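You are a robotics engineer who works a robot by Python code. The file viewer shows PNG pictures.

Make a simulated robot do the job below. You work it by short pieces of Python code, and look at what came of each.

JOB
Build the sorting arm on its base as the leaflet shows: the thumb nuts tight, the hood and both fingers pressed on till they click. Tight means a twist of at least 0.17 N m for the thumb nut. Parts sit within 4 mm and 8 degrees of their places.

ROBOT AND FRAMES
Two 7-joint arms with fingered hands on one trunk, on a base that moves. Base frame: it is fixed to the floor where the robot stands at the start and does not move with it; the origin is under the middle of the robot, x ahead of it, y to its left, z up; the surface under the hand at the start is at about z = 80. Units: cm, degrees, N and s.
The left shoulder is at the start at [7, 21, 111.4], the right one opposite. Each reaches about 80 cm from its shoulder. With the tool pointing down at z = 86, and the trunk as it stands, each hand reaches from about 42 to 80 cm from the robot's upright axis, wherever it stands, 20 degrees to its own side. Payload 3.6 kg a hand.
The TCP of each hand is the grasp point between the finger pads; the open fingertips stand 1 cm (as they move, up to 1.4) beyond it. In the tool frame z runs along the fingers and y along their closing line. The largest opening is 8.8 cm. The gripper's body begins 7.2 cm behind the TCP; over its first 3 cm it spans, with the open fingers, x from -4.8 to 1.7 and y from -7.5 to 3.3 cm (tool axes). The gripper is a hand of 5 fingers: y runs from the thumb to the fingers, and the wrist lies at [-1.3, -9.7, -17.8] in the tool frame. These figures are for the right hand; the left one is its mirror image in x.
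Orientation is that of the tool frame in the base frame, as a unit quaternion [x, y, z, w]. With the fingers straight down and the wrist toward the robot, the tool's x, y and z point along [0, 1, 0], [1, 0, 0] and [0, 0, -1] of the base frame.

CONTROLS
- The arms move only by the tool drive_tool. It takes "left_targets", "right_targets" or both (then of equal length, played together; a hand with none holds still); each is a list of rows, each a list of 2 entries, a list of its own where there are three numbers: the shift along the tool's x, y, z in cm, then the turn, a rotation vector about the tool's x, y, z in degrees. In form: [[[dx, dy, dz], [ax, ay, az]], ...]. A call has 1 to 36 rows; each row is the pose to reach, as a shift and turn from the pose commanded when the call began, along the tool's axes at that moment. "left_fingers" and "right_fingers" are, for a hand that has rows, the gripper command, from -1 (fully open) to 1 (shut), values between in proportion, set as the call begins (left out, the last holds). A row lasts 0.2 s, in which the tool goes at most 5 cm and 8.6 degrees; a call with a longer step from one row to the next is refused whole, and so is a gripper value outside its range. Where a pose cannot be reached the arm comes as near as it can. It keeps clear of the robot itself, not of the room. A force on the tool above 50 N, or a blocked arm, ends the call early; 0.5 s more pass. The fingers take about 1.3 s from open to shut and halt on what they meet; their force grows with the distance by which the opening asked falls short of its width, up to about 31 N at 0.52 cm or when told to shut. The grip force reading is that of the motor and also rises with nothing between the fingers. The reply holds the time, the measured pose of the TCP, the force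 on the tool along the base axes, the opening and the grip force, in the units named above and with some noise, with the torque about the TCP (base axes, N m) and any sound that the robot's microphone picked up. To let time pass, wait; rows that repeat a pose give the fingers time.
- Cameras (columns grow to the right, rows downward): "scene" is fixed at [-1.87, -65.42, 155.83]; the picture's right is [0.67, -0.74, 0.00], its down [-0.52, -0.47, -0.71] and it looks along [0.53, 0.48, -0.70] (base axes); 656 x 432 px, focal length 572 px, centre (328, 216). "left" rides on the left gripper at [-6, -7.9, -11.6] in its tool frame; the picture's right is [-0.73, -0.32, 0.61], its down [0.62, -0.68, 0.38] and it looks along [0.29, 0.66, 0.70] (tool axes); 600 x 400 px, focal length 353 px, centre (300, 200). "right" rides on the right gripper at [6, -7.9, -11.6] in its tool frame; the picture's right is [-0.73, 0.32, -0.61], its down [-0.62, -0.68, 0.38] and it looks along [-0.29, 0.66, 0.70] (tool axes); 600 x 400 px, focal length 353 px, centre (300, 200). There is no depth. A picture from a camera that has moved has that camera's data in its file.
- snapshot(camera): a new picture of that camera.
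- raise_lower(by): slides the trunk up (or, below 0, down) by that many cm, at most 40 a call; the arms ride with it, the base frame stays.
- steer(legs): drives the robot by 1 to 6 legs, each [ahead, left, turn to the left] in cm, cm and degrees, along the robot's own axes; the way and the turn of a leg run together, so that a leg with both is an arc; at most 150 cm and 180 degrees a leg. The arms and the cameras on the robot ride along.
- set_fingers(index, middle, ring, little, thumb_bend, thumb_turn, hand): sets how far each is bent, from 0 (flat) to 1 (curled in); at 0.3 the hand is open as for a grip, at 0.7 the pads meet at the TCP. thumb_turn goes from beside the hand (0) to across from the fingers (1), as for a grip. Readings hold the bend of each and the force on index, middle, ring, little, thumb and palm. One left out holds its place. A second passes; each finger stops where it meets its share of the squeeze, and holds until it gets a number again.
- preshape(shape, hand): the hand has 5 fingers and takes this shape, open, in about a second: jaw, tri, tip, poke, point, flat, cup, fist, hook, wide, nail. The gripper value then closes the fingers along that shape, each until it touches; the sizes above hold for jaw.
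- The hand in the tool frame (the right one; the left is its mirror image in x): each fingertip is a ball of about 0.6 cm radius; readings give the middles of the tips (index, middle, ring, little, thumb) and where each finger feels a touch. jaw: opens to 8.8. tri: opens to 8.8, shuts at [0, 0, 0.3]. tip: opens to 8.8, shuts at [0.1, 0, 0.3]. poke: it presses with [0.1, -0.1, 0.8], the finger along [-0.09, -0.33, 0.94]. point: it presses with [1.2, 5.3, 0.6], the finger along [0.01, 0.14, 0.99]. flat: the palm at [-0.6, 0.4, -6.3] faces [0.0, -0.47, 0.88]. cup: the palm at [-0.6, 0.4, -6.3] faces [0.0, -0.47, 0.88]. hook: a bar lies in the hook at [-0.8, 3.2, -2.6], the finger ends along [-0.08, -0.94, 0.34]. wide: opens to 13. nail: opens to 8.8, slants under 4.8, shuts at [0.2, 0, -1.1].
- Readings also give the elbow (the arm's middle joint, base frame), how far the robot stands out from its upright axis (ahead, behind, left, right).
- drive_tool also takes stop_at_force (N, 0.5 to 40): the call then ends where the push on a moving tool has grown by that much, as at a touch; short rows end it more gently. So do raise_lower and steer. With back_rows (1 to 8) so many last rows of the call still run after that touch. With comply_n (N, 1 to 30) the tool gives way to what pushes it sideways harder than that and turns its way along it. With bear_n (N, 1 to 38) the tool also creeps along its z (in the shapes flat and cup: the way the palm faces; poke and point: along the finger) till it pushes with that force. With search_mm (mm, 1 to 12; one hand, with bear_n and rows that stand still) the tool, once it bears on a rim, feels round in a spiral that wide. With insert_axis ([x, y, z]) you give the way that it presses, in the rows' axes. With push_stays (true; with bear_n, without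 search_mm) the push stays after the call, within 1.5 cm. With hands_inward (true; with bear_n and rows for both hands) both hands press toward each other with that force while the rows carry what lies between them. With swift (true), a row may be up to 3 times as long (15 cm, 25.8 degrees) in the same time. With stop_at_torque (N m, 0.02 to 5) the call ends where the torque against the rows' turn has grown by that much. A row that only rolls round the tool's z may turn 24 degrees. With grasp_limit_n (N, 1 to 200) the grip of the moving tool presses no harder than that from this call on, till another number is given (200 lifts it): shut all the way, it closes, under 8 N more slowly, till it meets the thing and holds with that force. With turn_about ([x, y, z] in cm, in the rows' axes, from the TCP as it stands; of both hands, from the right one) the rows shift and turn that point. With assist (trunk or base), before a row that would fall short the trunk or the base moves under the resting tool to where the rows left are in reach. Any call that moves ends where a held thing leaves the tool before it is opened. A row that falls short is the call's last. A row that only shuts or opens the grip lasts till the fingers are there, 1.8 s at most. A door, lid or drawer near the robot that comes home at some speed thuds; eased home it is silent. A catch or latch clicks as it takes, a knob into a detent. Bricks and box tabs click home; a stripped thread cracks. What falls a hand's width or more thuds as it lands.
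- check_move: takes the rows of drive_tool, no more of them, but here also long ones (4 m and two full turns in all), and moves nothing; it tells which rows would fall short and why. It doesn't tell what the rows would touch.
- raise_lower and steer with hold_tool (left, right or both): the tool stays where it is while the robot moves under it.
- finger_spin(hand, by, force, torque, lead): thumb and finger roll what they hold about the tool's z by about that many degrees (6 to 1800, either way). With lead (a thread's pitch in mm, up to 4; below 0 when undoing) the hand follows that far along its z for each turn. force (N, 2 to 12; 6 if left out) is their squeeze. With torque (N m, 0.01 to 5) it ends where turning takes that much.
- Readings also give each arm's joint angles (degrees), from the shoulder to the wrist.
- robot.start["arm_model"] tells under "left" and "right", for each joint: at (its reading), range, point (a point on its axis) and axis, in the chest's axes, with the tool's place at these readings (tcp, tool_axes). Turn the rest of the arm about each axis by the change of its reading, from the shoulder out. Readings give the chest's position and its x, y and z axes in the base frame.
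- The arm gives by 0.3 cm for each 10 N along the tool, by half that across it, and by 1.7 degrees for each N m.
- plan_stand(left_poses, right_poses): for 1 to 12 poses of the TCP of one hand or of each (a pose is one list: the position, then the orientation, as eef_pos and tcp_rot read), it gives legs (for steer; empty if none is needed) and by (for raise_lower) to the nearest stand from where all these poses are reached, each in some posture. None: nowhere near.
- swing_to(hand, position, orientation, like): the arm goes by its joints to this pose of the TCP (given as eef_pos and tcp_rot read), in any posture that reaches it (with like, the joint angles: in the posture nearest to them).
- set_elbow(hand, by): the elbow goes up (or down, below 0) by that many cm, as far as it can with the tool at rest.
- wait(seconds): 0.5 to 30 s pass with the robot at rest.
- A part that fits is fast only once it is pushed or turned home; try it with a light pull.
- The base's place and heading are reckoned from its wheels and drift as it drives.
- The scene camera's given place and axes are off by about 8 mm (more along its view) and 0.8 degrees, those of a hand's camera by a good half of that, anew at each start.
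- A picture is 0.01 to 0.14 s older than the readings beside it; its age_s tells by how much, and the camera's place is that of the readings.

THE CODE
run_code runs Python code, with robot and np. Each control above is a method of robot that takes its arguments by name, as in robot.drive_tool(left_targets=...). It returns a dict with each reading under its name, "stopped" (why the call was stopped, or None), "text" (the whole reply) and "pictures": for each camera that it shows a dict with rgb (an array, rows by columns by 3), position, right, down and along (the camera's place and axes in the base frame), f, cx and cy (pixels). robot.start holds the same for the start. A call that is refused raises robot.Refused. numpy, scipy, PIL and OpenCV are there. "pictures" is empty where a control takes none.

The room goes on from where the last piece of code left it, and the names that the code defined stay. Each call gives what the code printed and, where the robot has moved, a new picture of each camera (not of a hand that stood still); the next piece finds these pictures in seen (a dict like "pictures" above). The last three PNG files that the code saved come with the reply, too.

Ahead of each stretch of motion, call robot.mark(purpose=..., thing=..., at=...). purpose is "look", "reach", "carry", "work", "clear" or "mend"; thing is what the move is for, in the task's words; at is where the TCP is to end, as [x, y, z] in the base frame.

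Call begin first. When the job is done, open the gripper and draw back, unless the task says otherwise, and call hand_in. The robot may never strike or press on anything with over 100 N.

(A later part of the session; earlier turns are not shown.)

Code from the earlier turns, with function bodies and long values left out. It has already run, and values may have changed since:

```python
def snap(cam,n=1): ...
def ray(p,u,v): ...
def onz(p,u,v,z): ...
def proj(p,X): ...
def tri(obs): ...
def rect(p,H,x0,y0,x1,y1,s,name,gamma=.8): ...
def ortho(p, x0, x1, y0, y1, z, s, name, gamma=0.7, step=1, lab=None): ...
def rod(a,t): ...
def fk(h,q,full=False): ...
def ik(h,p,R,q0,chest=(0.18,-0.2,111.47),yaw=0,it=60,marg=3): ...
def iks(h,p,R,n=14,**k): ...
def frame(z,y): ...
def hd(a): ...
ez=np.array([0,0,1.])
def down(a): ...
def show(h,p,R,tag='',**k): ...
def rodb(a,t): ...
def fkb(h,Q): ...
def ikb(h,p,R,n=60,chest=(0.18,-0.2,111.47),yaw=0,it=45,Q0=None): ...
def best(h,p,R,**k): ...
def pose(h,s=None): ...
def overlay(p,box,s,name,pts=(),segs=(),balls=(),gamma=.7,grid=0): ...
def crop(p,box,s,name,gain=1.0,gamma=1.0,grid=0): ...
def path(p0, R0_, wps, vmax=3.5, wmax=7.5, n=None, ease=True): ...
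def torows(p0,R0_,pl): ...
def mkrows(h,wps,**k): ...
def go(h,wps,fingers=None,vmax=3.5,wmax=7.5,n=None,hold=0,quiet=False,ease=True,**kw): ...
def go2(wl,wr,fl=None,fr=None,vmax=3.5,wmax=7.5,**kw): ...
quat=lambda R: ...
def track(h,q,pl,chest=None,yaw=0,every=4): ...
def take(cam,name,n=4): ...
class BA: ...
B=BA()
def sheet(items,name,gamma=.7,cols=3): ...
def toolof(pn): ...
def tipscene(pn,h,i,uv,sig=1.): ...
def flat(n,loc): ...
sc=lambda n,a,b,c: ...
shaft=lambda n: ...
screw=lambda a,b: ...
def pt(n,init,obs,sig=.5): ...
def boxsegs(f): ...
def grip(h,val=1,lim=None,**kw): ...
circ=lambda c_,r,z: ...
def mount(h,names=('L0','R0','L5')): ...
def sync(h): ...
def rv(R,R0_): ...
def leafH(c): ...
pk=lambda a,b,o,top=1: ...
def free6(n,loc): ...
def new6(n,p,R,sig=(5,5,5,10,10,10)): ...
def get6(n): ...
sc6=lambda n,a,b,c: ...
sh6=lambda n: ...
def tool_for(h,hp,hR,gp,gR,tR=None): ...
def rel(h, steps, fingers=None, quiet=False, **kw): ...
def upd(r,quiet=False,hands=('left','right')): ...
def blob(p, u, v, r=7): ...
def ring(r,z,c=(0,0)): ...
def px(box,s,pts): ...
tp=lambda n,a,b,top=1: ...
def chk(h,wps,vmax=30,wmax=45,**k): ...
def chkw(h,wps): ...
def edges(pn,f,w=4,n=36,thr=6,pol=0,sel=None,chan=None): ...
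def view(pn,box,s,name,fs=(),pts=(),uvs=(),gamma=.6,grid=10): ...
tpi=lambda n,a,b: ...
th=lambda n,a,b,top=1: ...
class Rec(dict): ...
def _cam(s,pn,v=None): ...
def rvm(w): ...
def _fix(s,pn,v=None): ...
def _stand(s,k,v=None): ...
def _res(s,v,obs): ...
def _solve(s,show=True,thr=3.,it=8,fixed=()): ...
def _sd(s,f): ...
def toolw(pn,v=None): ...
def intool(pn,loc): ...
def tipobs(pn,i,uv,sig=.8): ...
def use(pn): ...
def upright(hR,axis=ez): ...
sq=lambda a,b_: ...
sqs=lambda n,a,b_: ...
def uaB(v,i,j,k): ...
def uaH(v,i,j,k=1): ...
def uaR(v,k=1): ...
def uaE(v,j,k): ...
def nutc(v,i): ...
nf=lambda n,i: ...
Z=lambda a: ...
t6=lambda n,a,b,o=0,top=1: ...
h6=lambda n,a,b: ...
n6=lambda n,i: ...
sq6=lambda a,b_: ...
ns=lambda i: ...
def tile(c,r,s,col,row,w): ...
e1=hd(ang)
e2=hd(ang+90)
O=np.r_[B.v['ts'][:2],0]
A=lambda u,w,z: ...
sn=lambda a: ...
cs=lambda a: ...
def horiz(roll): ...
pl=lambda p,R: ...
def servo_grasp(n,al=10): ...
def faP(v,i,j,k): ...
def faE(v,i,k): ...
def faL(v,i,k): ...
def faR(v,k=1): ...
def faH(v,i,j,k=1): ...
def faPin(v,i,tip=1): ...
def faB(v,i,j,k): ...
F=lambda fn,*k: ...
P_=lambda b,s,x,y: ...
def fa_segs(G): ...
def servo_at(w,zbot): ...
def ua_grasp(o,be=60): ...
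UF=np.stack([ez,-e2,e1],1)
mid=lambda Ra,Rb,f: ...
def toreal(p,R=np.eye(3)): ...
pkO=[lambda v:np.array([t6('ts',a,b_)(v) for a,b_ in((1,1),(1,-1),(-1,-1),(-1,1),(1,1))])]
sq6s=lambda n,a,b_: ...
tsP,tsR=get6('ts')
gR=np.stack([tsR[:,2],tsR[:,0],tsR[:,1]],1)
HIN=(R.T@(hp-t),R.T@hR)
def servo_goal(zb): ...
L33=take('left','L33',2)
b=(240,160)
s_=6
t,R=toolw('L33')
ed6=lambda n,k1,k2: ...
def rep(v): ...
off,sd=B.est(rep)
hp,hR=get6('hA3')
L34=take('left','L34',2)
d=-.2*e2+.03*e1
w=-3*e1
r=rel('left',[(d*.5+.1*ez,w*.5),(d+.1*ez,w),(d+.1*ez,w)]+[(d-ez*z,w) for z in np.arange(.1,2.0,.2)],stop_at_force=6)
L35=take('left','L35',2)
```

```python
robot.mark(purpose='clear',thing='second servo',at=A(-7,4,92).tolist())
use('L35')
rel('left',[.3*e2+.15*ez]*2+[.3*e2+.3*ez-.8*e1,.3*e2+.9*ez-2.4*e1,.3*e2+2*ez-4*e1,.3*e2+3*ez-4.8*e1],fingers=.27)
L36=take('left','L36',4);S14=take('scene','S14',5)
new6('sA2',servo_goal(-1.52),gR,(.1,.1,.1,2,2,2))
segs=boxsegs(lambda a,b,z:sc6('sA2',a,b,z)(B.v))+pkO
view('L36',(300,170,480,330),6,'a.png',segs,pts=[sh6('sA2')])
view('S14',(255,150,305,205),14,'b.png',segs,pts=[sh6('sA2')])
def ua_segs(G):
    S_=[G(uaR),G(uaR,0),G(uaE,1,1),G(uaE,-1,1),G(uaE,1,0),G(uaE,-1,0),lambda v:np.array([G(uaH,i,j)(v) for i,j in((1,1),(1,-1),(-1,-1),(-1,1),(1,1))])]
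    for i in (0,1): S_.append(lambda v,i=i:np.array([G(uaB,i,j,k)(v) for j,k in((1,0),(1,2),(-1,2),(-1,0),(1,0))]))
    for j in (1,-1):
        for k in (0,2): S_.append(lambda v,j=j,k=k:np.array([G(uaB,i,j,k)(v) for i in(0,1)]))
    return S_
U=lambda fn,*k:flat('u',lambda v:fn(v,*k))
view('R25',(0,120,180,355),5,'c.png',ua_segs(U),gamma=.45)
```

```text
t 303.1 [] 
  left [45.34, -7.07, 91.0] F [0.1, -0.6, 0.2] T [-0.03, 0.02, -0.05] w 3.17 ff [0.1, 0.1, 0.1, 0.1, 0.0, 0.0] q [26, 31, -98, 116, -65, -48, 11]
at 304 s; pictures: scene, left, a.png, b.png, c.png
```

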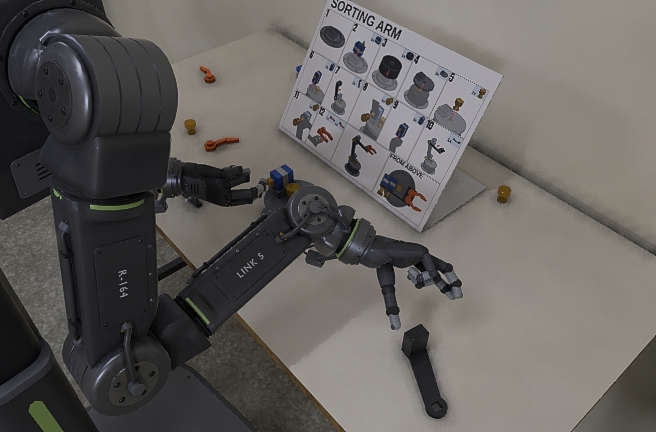

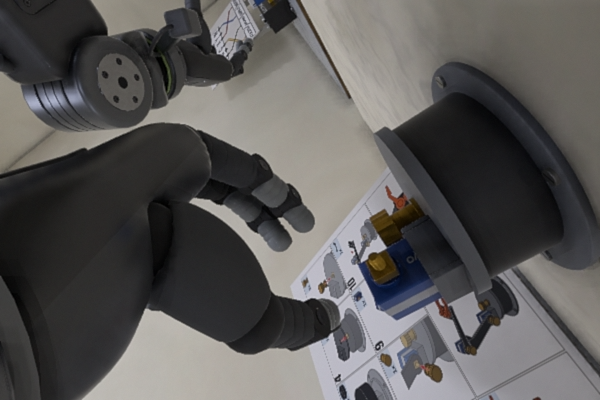

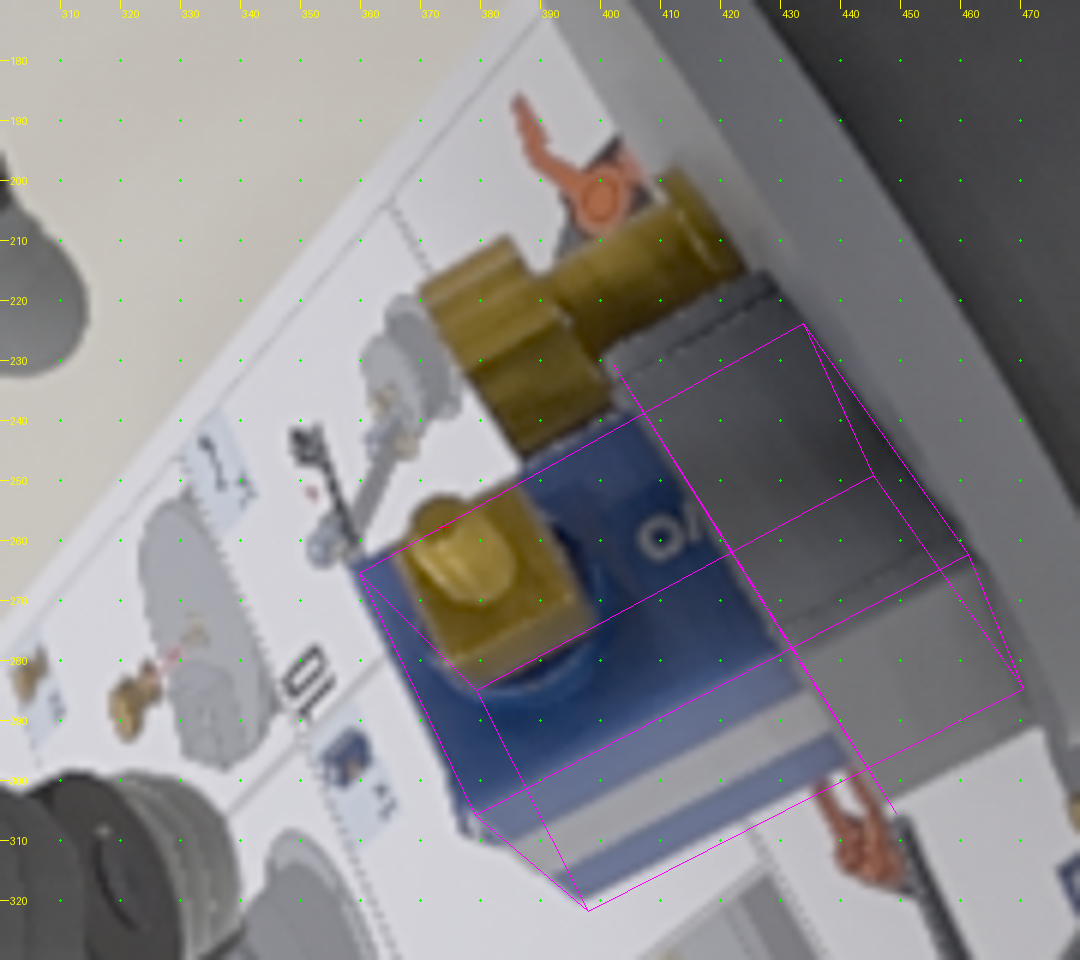

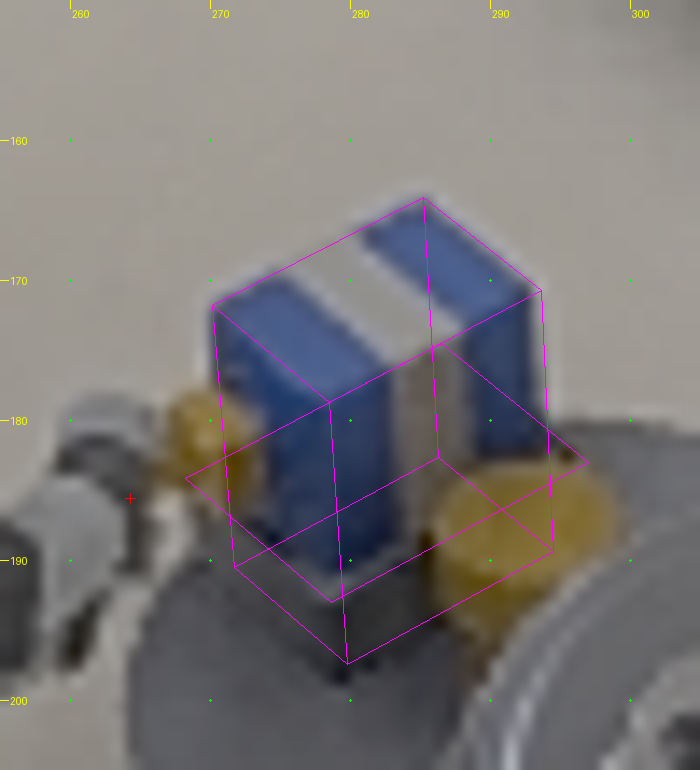

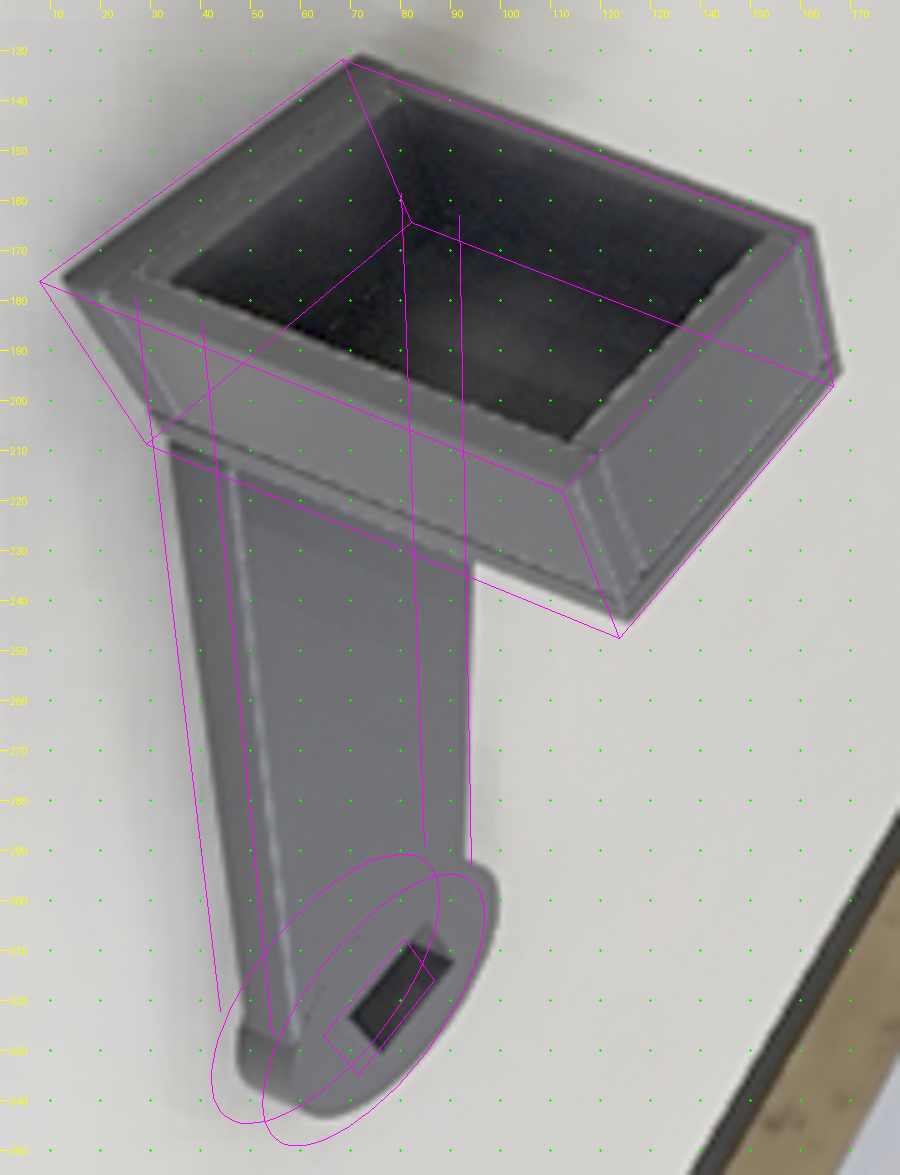

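```python
b=(300,170);s_=6
for k,uv in {(1,-1,1):(350,563),(1,1,1):(470,812),(1,1,0):(580,903)}.items(): B.add('L36',sc6('sA2',*k),P_(b,s_,*uv),.7,'sA2')
B.add('L36',ed6('sA2',(1,-1,1),(-1,-1,1)),px(b,s_,[(525,468),(620,412)]),.6,'sA2');B.add('L36',ed6('sA2',(1,1,0),(-1,1,0)),px(b,s_,[(700,843),(810,785)]),.6,'sA2')
B.add('L36',sh6('sA2'),P_(b,s_,440,520),.7,'sA2')
for k,uv in {(-1,-1):(515,480),(-1,1):(570,595),(1,1):(445,668),(1,-1):(392,552)}.items(): B.add('L36',sq6s('sA2',*k),P_(b,s_,*uv),.8,'sA2')
for k,uv in {(-1,1):(600,352),(1,1):(778,645),(1,-1):(888,803),(1,1,0,0):(975,545),(1,-1,0,0):(1045,728)}.items(): B.add('L36',t6('ts',*k),P_(b,s_,*uv),.7,'ts')
b=(255,150);s_=14
for k,uv in {(1,1,0):(423,197),(1,-1,0):(535,288),(1,1,1):(208,305),(1,-1,1):(325,403)}.items(): B.add('S14',sc6('sA2',*k),P_(b,s_,*uv),.5,'sA2')
B.add(None,lambda v:(lambda q:q-[0,0,0])(tsR.T@(free6('sA2',lambda v:[-v['servo'][0]/2,0,v['servo'][2]/2])(v)-free6('ts',lambda v:[v['turn'][3],0,v['turn'][1]])(v))),0,np.array([.06,.06,.08]))
b=(0,120);s_=5
for k,uv in {(1,-1,0):(360,52),(1,1,0):(58,278),(1,-1,2):(815,226),(1,1,2):(572,487),(0,-1,2):(845,373),(0,1,2):(628,624),(0,1,0):(160,428)}.items(): B.add('R25',U(uaB,*k),P_(b,s_,*uv),.6,'ua')
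B.par('upk',[.8,4.2,1.27])
def uaI(v,j,k): a=v['ua'];return [a[1],a[2]+j*v['upk'][2],v['upk'][k]]
for k,uv in {(-1,0):(403,97),(1,0):(168,282),(1,1):(570,443),(-1,1):(775,233)}.items(): B.add('R25',U(uaI,*k),P_(b,s_,*uv),.7,'ua')
for k,uv in {(1,-1):(427,922),(-1,-1):(455,962),(-1,1):(380,1053),(1,1):(347,1015)}.items(): B.add('R25',U(uaH,*k),P_(b,s_,*uv),.6,'ua')
B.add('R25',U(uaR),px(b,s_,[(485,870),(500,910),(460,1010),(390,1085),(325,1118)]),.6,'ua');B.add('R25',U(uaR,0),px(b,s_,[(237,1060),(255,1090)]),.7,'ua')
B.add('R25',U(uaE,1,1),px(b,s_,[(232,470),(296,1030)]),.7,'ua');B.add('R25',U(uaE,1,0),px(b,s_,[(168,445),(240,1010)]),.7,'ua');B.add('R25',U(uaE,-1,1),px(b,s_,[(473,570),(469,855)]),.7,'ua')
B.solve(show=['sA2','u','ua','uab','upk','sq','stand2'])
print(B.est(lambda v:np.array([e1,e2,ez])@(sh6('sA2')(v)-O)),rv(get6('sA2')[1],gR))
gU,RgU=ua_grasp(B.v['u']);print(gU)
```

```text
sA2 [53.14 -7.9  87.3  -0.29 -0.1  -0.75] +- [0.04 0.03 0.04 0.52 0.42 0.39]
u [ 37.26 -51.3   72.7 ] +- [0.05 0.05 0.35]
ua [ 8.12 10.04 -2.99  1.55  4.51  0.66  1.49  0.59  1.32] +- [0.04 0.04 0.06 0.01 0.02 0.03 0.02 0.01 0.02]
uab [-19.61] +- [0.37]
upk [0.7  4.27 1.26] +- [0.03 0.03 0.02]
sq [0.58 1.15] +- [0.01 0.03]
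stand2 [0.19 0.03 0.3 ] +- [0.04 0.04 0.1 ]
rms 0.67 [('S3', 'ua', [1.2, -2.1]), ('R0', 'ua', [1.7, -3.2]), ('S9', 'f', [-2.4, -1.3]), ('R25', 'ua', [-0.8, -3.5])]
(array([-3.92,  3.22, 88.38]), array([0.04, 0.04, 0.04])) [-0.29 -0.1  -0.75]
[ 42.94 -43.27  83.52]
at 304 s; pictures: none, as the robot has not moved
```

```python
robot.mark(purpose='reach',thing='upper arm',at=gU.tolist())
upd(robot.preshape(shape='tip',hand='left'),quiet=True)
tl,Rl=use('L36');use('R25')
n3=np.r_[B.v['n3'][:2],0];Rn=down(-90)
wl=[(np.array([47,4,95.]),mid(Rl,Rn,.35)),(n3+[0,0,88.5],Rn)]
chk('left',wl+[(n3+[0,0,82.6],Rn)],vmax=8,wmax=20)
wr=[(gU+[0,0,3.5],RgU),(gU+[0,0,.1],RgU)]
go2(wl,wr,fl=0.05,fr=-.2,vmax=3.2)
L37=take('left','L37',3);R26=take('right','R26',3);print(toolw('L37')[0]-n3,toolw('R26')[0]-gU)
view('R26',(150,170,370,400),4.5,'a.png',ua_segs(U),gamma=.45)
view('L37',(340,255,430,340),9,'b.png',[nf('n3',i) for i in range(3)])
```

```text
check left 6 every row is in reach
t 309.2 [] 
  left [55.49, 24.08, 88.42] F [0.5, 0.0, 0.5] T [-0.02, 0.02, 0.01] w 4.14 ff [0.0, 0.1, 0.0, 0.0, 0.1, 0.0] q [84, 61, -120, 95, 130, -41, -85]
  right [42.71, -43.28, 83.44] F [-0.6, 0.4, -0.1] T [0.02, 0.03, -0.02] w 5.31 ff [0.1, 0.1, 0.0, 0.1, 0.0, 0.0] q [-23, 6, 4, 111, -57, -66, 10]
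[ 0.25 -0.21 88.59] [ 0.11 -0.02  0.02]
at 309 s; pictures: scene, right, left, a.png, b.png
```

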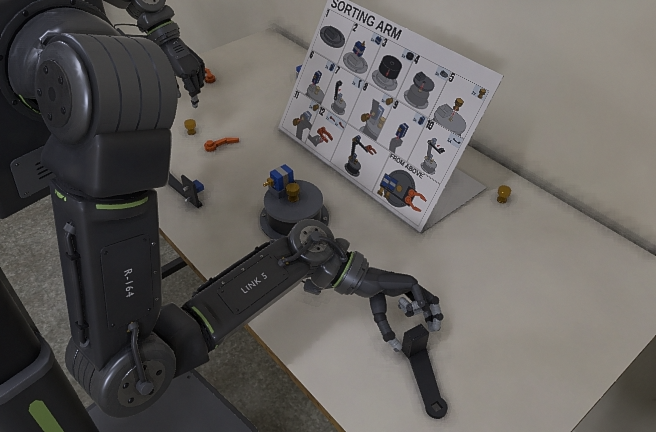

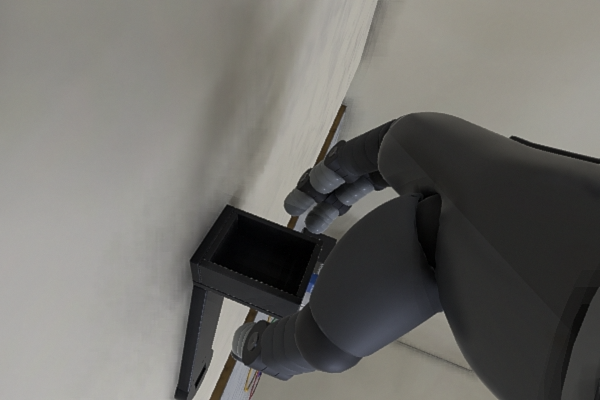

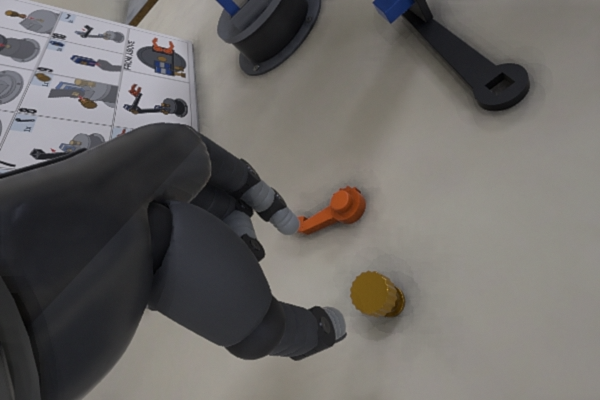

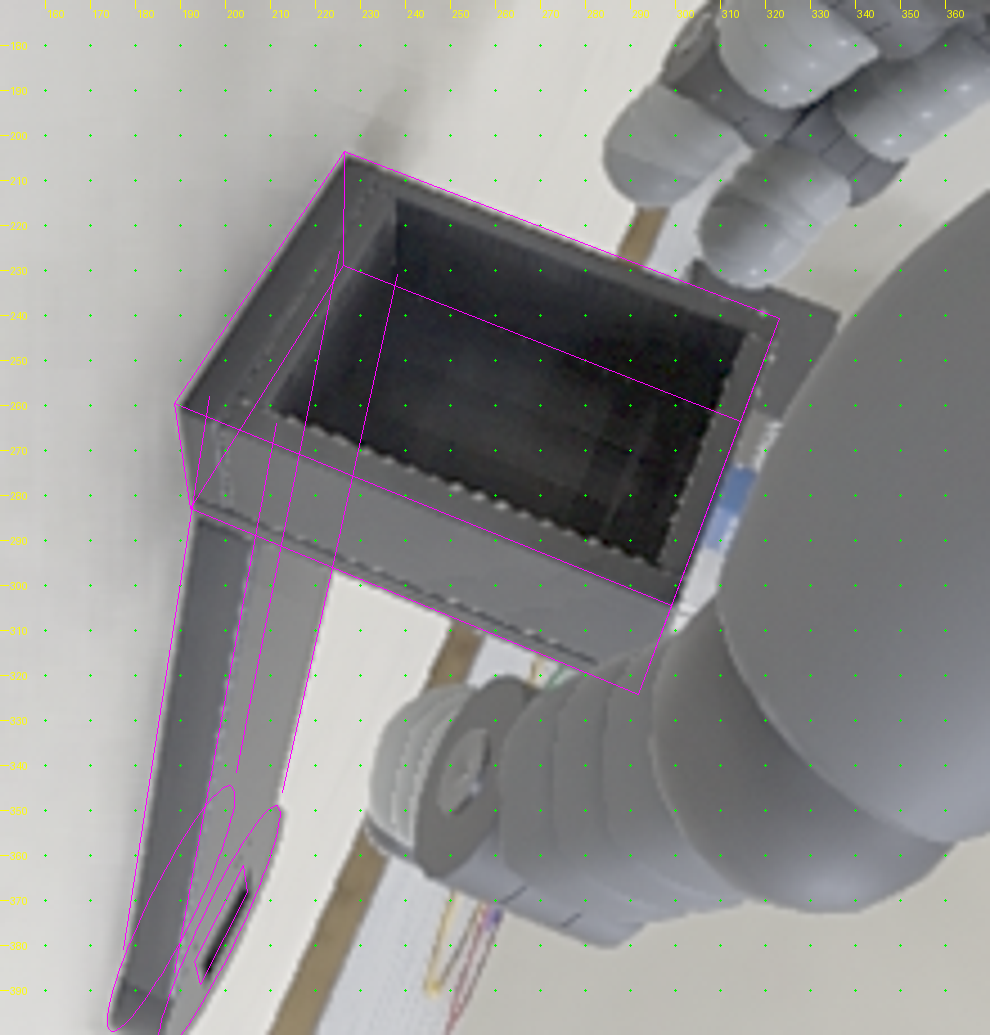

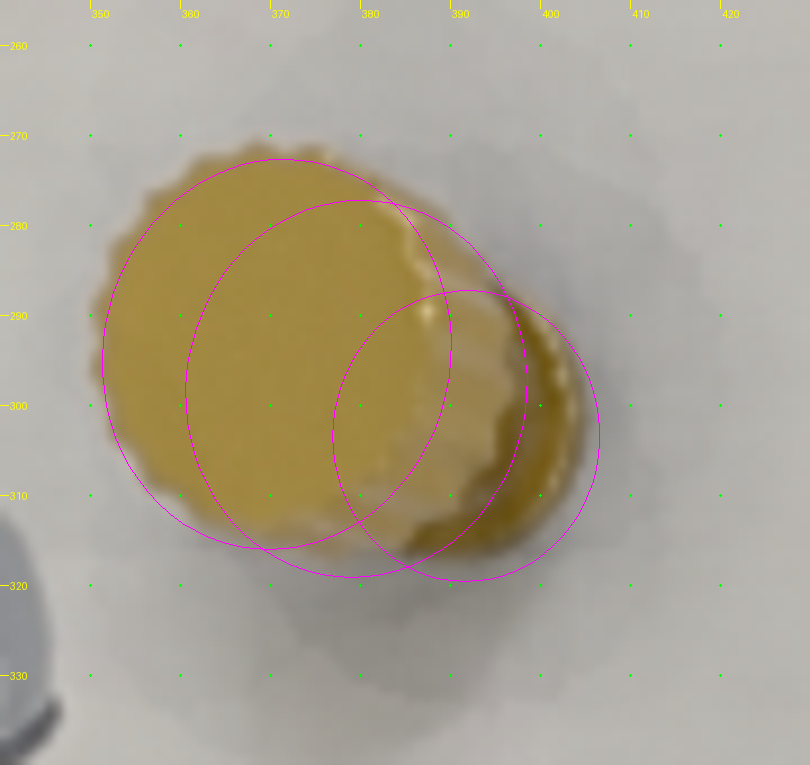

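```python
b=(340,255);s_=9
B.add('L37',nf('n3',0),px(b,s_,[(92,368),(95,305),(113,240),(148,190),(197,158),(258,142),(318,146),(110,435),(150,490),(200,522),(430,312)]),.6,'nut')
B.add('L37',nf('n3',2),px(b,s_,[(585,410),(570,495),(520,545),(465,560)]),.6,'nut');B.add('L37',nf('n3',1),px(b,s_,[(515,385),(495,465),(410,540)]),.9,'nut')
B.solve(show=['n3'],it=4)
tl,Rl=use('L37');use('R26');n3=np.r_[B.v['n3'][:2],0]
g=n3+[0,0,82.55]-Rn@[0,-.08,0]
robot.mark(purpose='reach',thing='second thumb nut',at=g.tolist())
rl=mkrows('left',[(g+[0,0,3],Rn),(g,Rn)],n=6);rl+=[rl[-1]]
r=upd(robot.drive_tool(left_targets=rl,right_targets=[[[0,0,0],[0,0,0]]]*len(rl),right_fingers=1,grasp_limit_n=17));print(r['right_fingertips'],r['right_touch'],r['left_fingertips'])
L38=take('left','L38',3);R27=take('right','R27',3);print(toolw('L38')[0]-g)
view('L38',(270,205,390,325),7,'b.png',[nf('n3',i) for i in range(3)])
view('R27',(150,170,370,400),4.5,'a.png',ua_segs(U),gamma=.45)
```

```text
n3 [55.31 24.52 -0.  ] +- [0.07 0.06 0.  ]
rms 0.67 [('S3', 'ua', [1.2, -2.1]), ('R0', 'ua', [1.6, -3.2]), ('S9', 'f', [-2.4, -1.3]), ('R25', 'ua', [-0.9, -3.5])]
t 311.2 [] 
  left [55.1, 24.31, 82.46] F [-0.6, 0.3, 1.1] T [-0.02, 0.02, -0.03] w 4.14 ff [0.1, 0.0, 0.0, 0.1, 0.1, 0.0] q [73, 56, -116, 87, 132, -38, -93]
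  right [42.7, -43.28, 83.43] F [-0.2, -0.3, 0.2] T [0.02, 0.02, 0.01] w 2.51 ff [7.6, 7.7, 0.0, 0.0, 15.2, 0.1] q [-24, 6, 4, 111, -57, -66, 10]
[[0.76, 1.81, 0.3], [-0.77, 1.78, 0.3], [-2.16, -0.64, -5.02], [-2.96, -0.72, -5.46], [-0.03, -2.0, 0.18]] [[0.67, 1.49, 0.25], [-0.83, 1.47, 0.32], None, None, [0.02, -1.71, 0.16]] [[0.0, 2.68, 0.29], [0.78, -0.28, -4.07], [2.12, -0.64, -4.77], [3.13, -0.74, -5.22], [0.06, -2.8, 0.31]]
[-0.17 -0.   -0.18]
at 311 s; pictures: scene, right, left, b.png, a.png
```

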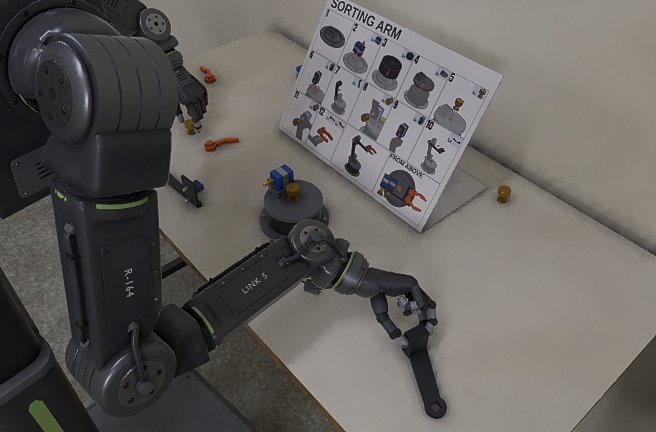

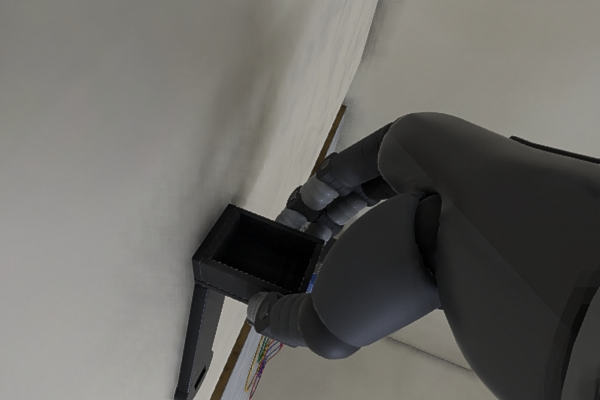

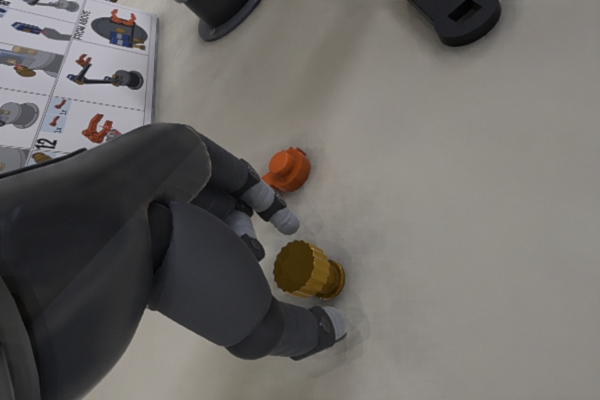

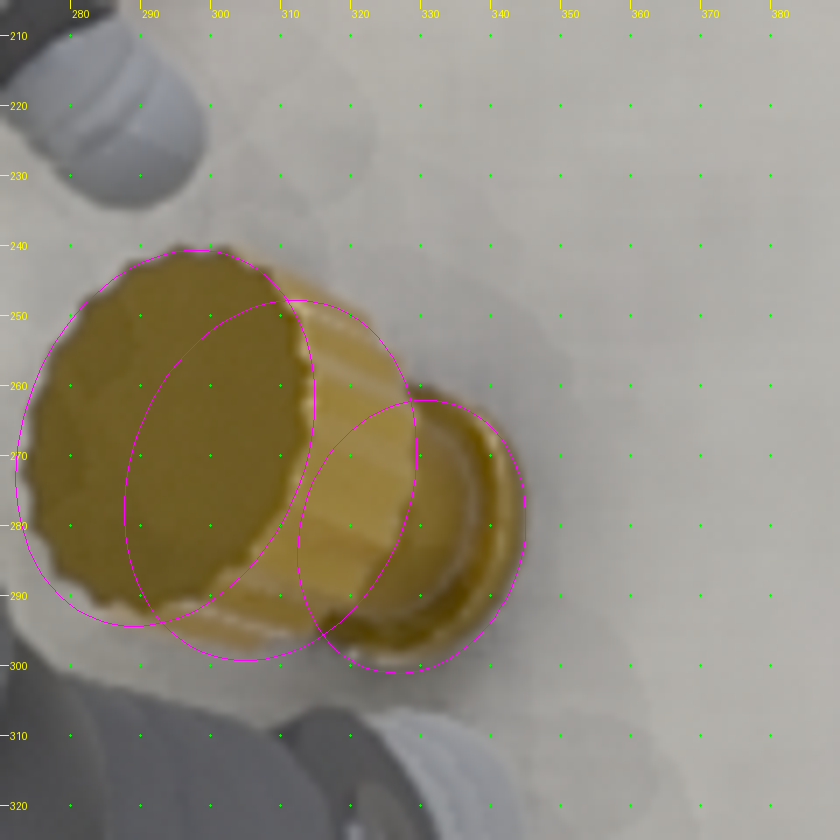

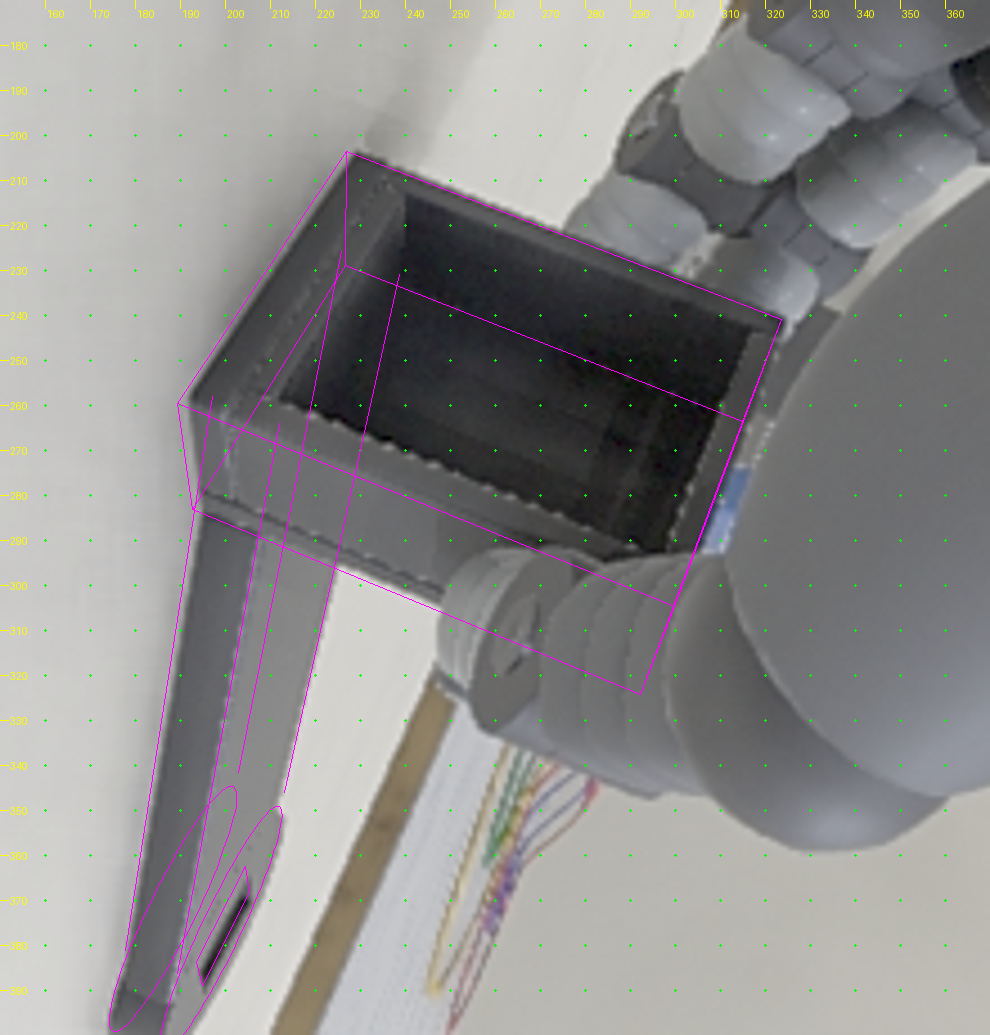

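```python
use('L38');rel('left',[[.15,0,.13]]*2,quiet=True);r=grip('left',1,lim=14)
L39=take('left','L39',3);R28=take('right','R28',3)
t,R=use('R28');o=B.v['u'];uR=rod(ez,np.radians(o[2]));up=np.array([o[0],o[1],B.v['tz'][0]]);UIN=(R.T@(up-t),R.T@uR)
tip=sh6('sA2')(B.v);print('stud tip',tip)
pU,RU=tool_for('right',up,uR,tip-1.7*e1,UF);print(pU)
Z=lambda a:rod(ez,np.radians(a))
routes={
 'a':[(t+[0,0,4],R),(t+[3,0,15],Z(25)@mid(R,down(-17),.4)),([49,-28,99],down(45)),(pU-2*e1-8*e2+[0,0,.5],RU),(pU,RU)],
 'b':[(t+[0,0,4],R),(t+[6,0,15],mid(R,RU,.45)),([51,-25,99],mid(R,RU,.8)),(pU-1*e1-6*e2+[0,0,.5],RU),(pU,RU)],
 'c':[(t+[0,0,4],R),(t+[8,2,15],mid(R,RU,.55)),(pU-1*e1-12*e2+[0,0,1],RU),(pU,RU)]}
for k,w in routes.items(): print(k,end=' ');chk('right',w,vmax=6,wmax=12)
tl,Rl=use('L39')
for roll in (225,240,255):
    Rh=horiz(roll);pw=tip-7.5*e1
    print(roll,end=' ');chk('left',[(tl+[0,0,3],Rl),(tl+[-4,-6,12],mid(Rl,Rh,.3)),(pw+[0,2,4],Rh),(pw,Rh),(pw+6*e1,Rh),(pw+6*e1,horiz(roll+35))],vmax=6,wmax=12)
```

```text
t 313.8 [] 
  left [55.37, 24.27, 82.43] F [-0.06, -0.04, 0.09] T [-0.01, -0.02, 0.04] w 1.89 ff [12.2, 0.0, 0.0, 0.0, 12.2, 0.0] q [73, 56, -116, 87, 132, -38, -92]
  tips [[-0.4, 1.47, 0.32], [0.72, -0.31, -4.61], [2.07, -0.61, -5.12], [3.04, -0.56, -5.59], [0.13, -1.6, 0.13]] gf 13.9 {'left_touch': [[-0.24, 1.07, 0.22], None, None, None, [0.0, -1.16, 0.21]]}
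stud tip [47.6  -7.08 88.38]
[49.75 -4.18 97.74]
a check right 14 every row is in reach
b check right 13 right hand would fall short: row 4, 5, 6, 7, 8, 9, 10, 11, 12, 13 (row 4: the arm would meet the robot's body; short by 1.9 cm and 9.0 degrees; another posture of the arm reaches the last pose; with assist the robot looks for a place from which the rows are in reach)
c check right 14 right hand would fall short: row 4, 5, 6, 7, 8, 9, 10, 11, 12, 13, 14 (row 4: the arm would meet the robot's body; short by 1.1 cm and 6.0 degrees; another posture of the arm reaches the last pose; with assist the robot looks for a place from which the rows are in reach)
225 check left 14 every row is in reach
240 check left 15 every row is in reach
255 check left 15 left hand would fall short: row 8, 9, 10, 11, 12, 13, 14, 15 (row 8: joint 3, 6 at its end (1 is at the shoulder); short by 0.8 cm and 3.0 degrees; another posture of the arm reaches the last pose; with assist the robot looks for a place from which the rows are in reach)
at 314 s; pictures: scene, left
```

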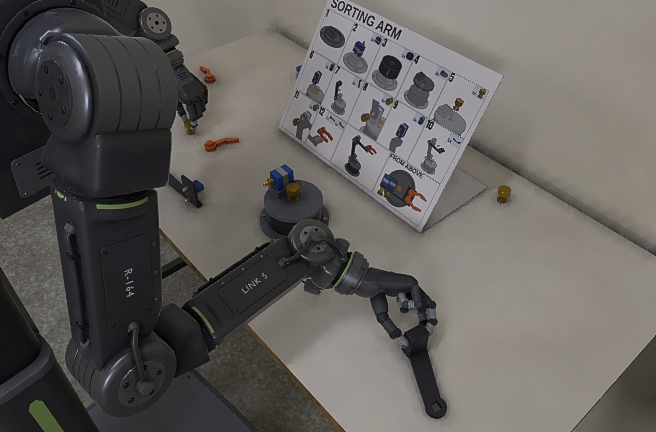

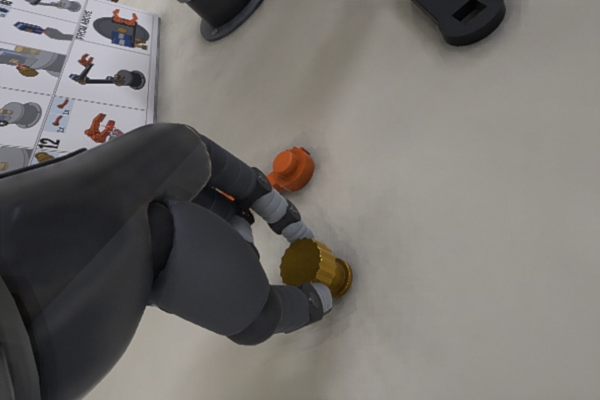

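```python
wr=routes['a'];Rh=horiz(228);pw=tip-7.5*e1
wl=[(tl+[0,0,3],Rl),(tl+[-4,-6,12],mid(Rl,Rh,.3)),(pw+[0,2,4],Rh),(pw,Rh)]
pl_=path(t,R,wr,vmax=3.5,wmax=8);Ae=np.array([e1,e2,ez])
hub=np.array([Ae@(p+R_@UIN[0]-O) for p,R_ in pl_]);print(len(pl_),len(mkrows('left',wl,vmax=3.5,wmax=8)));print(hub[::2].round(1).tolist())
assert hub[3:,2].min()>86
robot.mark(purpose='carry',thing='upper arm',at=(pU+2.75*e1).tolist())
r=go2(wl,wr,vmax=3.5,wmax=8);print(r['right_touch'],r['left_touch'],r['right_elbow'],r['left_elbow'])
L40=take('left','L40',4);R29=take('right','R29',4);S15=take('scene','S15',4)
t,R=toolw('R29');print(t-pU,rv(R,RU))
new6('hU',t+R@UIN[0],R@UIN[1],(.5,.5,.5,4,4,4))
U6=lambda n:(lambda fn,*k:free6(n,lambda v:fn(v,*k)))
sv=lambda n:boxsegs(lambda a,b,z:sc6(n,a,b,z)(B.v))+[[sq6s(n,a,b_)(B.v) for a,b_ in((1,1),(1,-1),(-1,-1),(-1,1),(1,1))]]
view('L40',(280,150,520,400),4.6,'a.png',ua_segs(U6('hU'))+sv('sA2'),pts=[sh6('sA2')],gamma=.5)
view('R29',(130,180,340,400),5,'b.png',ua_segs(U6('hU'))+sv('sA2'),pts=[sh6('sA2')],gamma=.5)
```

```text
22 16
[[-8.5, -42.0, 81.8], [-6.5, -41.9, 86.2], [-3.6, -41.3, 89.6], [-1.6, -38.3, 91.2], [-0.9, -32.5, 90.3], [-0.5, -26.5, 89.6], [-0.6, -20.4, 89.1], [-2.9, -15.0, 88.9], [-5.3, -9.9, 88.8], [-7.6, -4.9, 88.9], [-6.0, 1.6, 88.5]]
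t 319.6 [] 
  left [40.02, -6.12, 88.43] F [1.0, -0.3, -0.4] T [-0.03, 0.01, 0.0] w 1.76 ff [13.6, 0.0, 0.0, 0.0, 13.5, 0.0] q [21, 24, -103, 118, -46, -71, -52]
  right [49.34, -4.17, 97.87] F [0.2, -0.5, -0.1] T [0.01, -0.02, -0.01] w 2.38 ff [7.7, 7.4, 0.0, 0.0, 15.1, 0.0] q [56, 38, -70, 102, 104, -70, -21]
[[0.75, 1.49, 0.27], [-0.79, 1.56, 0.3], None, None, [-0.02, -1.69, 0.24]] [[-0.04, 1.09, 0.3], None, None, None, [0.02, -1.2, 0.16]] [40.22, -38.31, 112.5] [29.07, 30.32, 98.78]
[-0.4  -0.11  0.09] [ 0.12 -0.22  0.29]
at 320 s; pictures: scene, right, left, a.png, b.png
```

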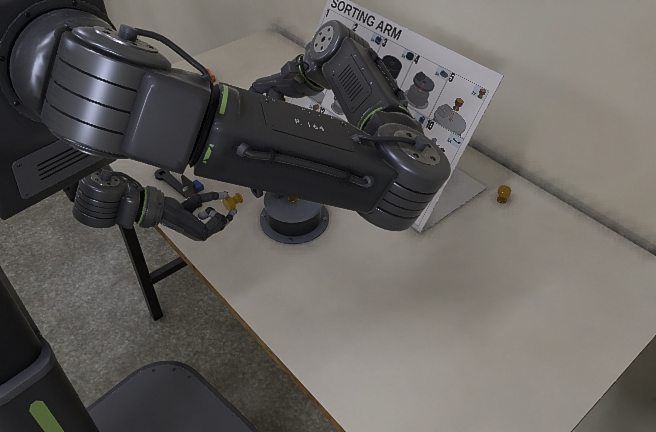

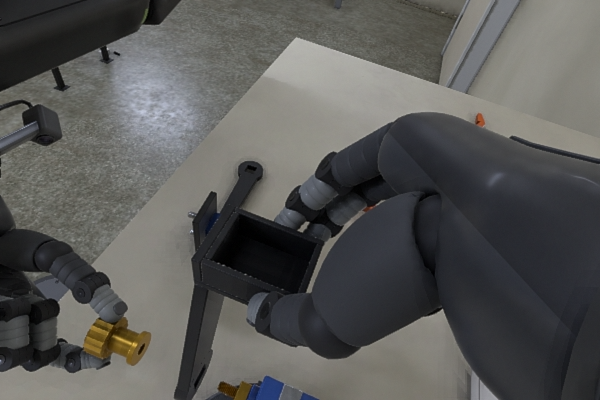

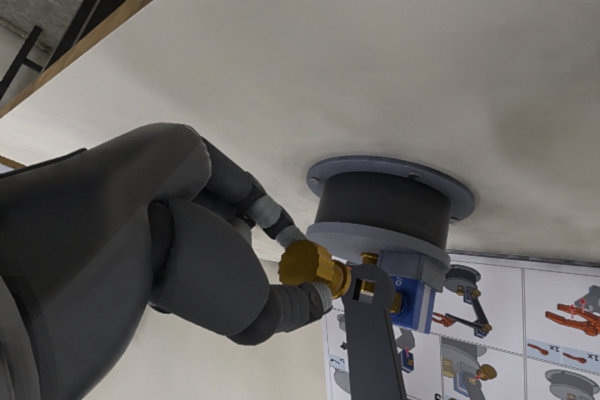

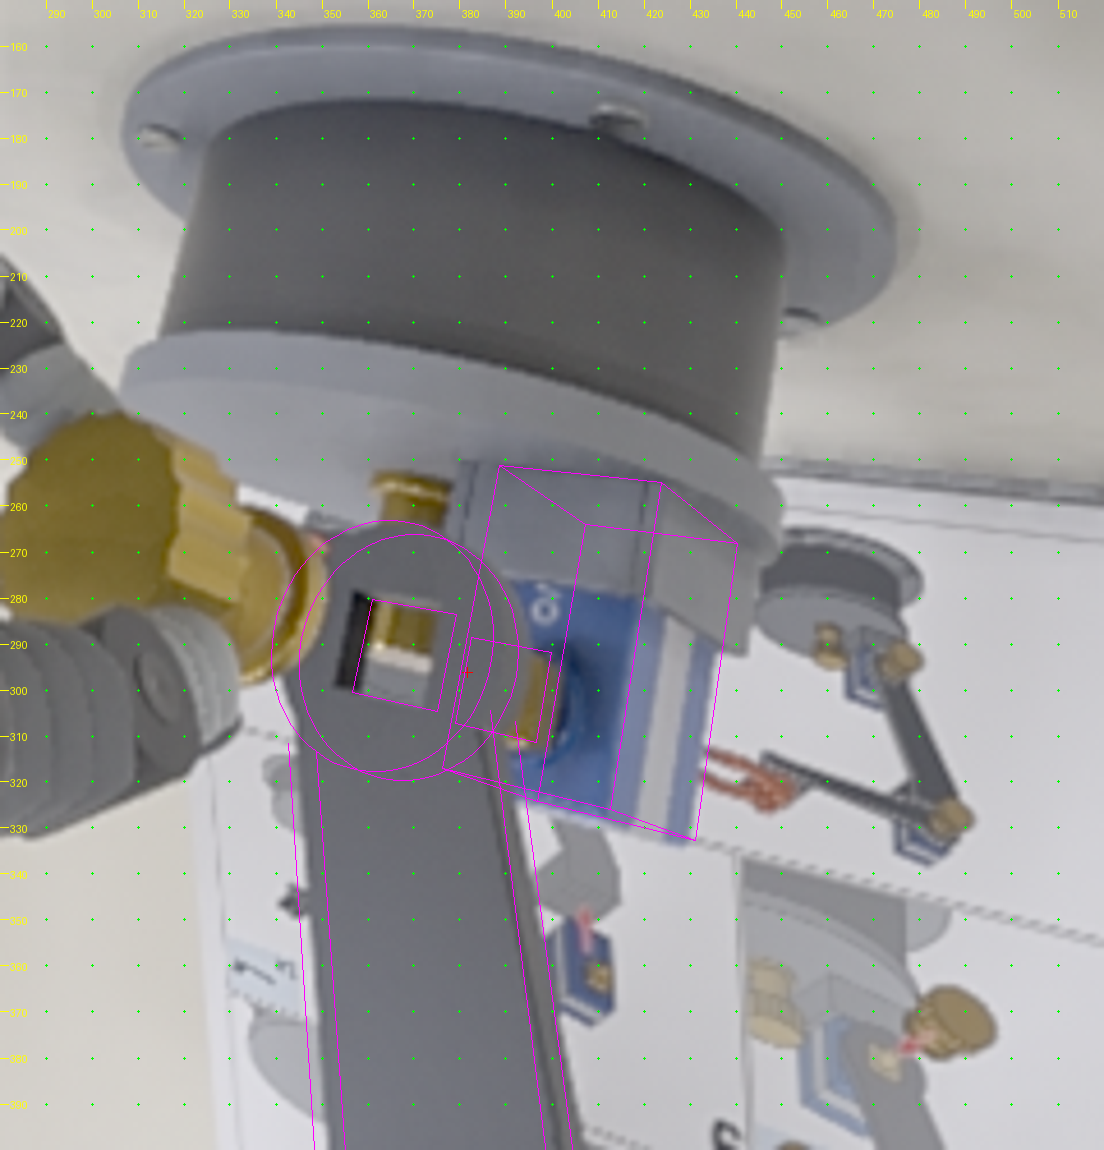

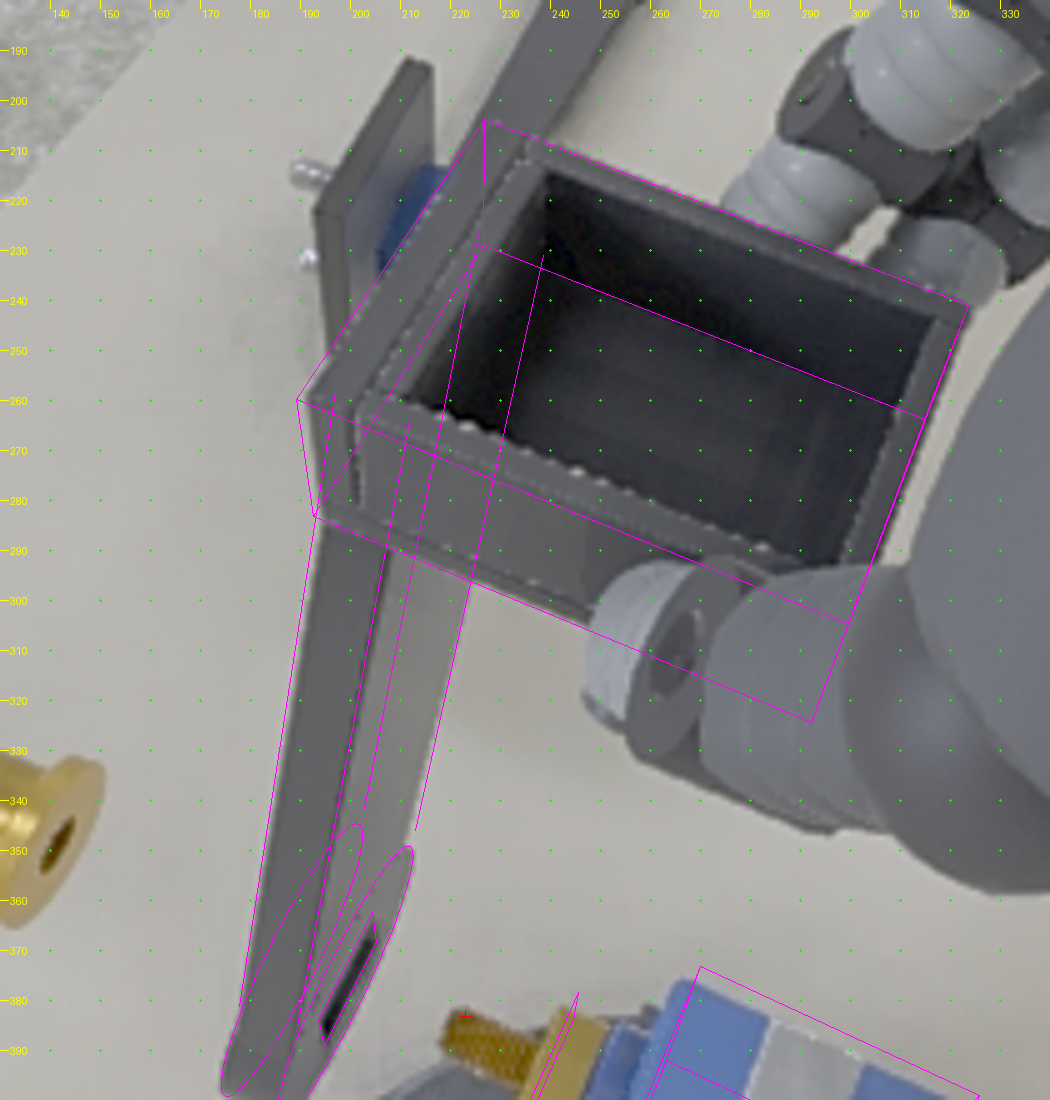

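```python
crop(L40,(335,255,445,345),11,'a.png',gamma=.45,grid=10);crop(R29,(165,335,325,400),8,'b.png',gamma=.5,grid=10);crop(R29,(75,308,160,372),11,'c.png',gamma=.6,grid=10)
```

```text
at 320 s; pictures: a.png, b.png, c.png
```

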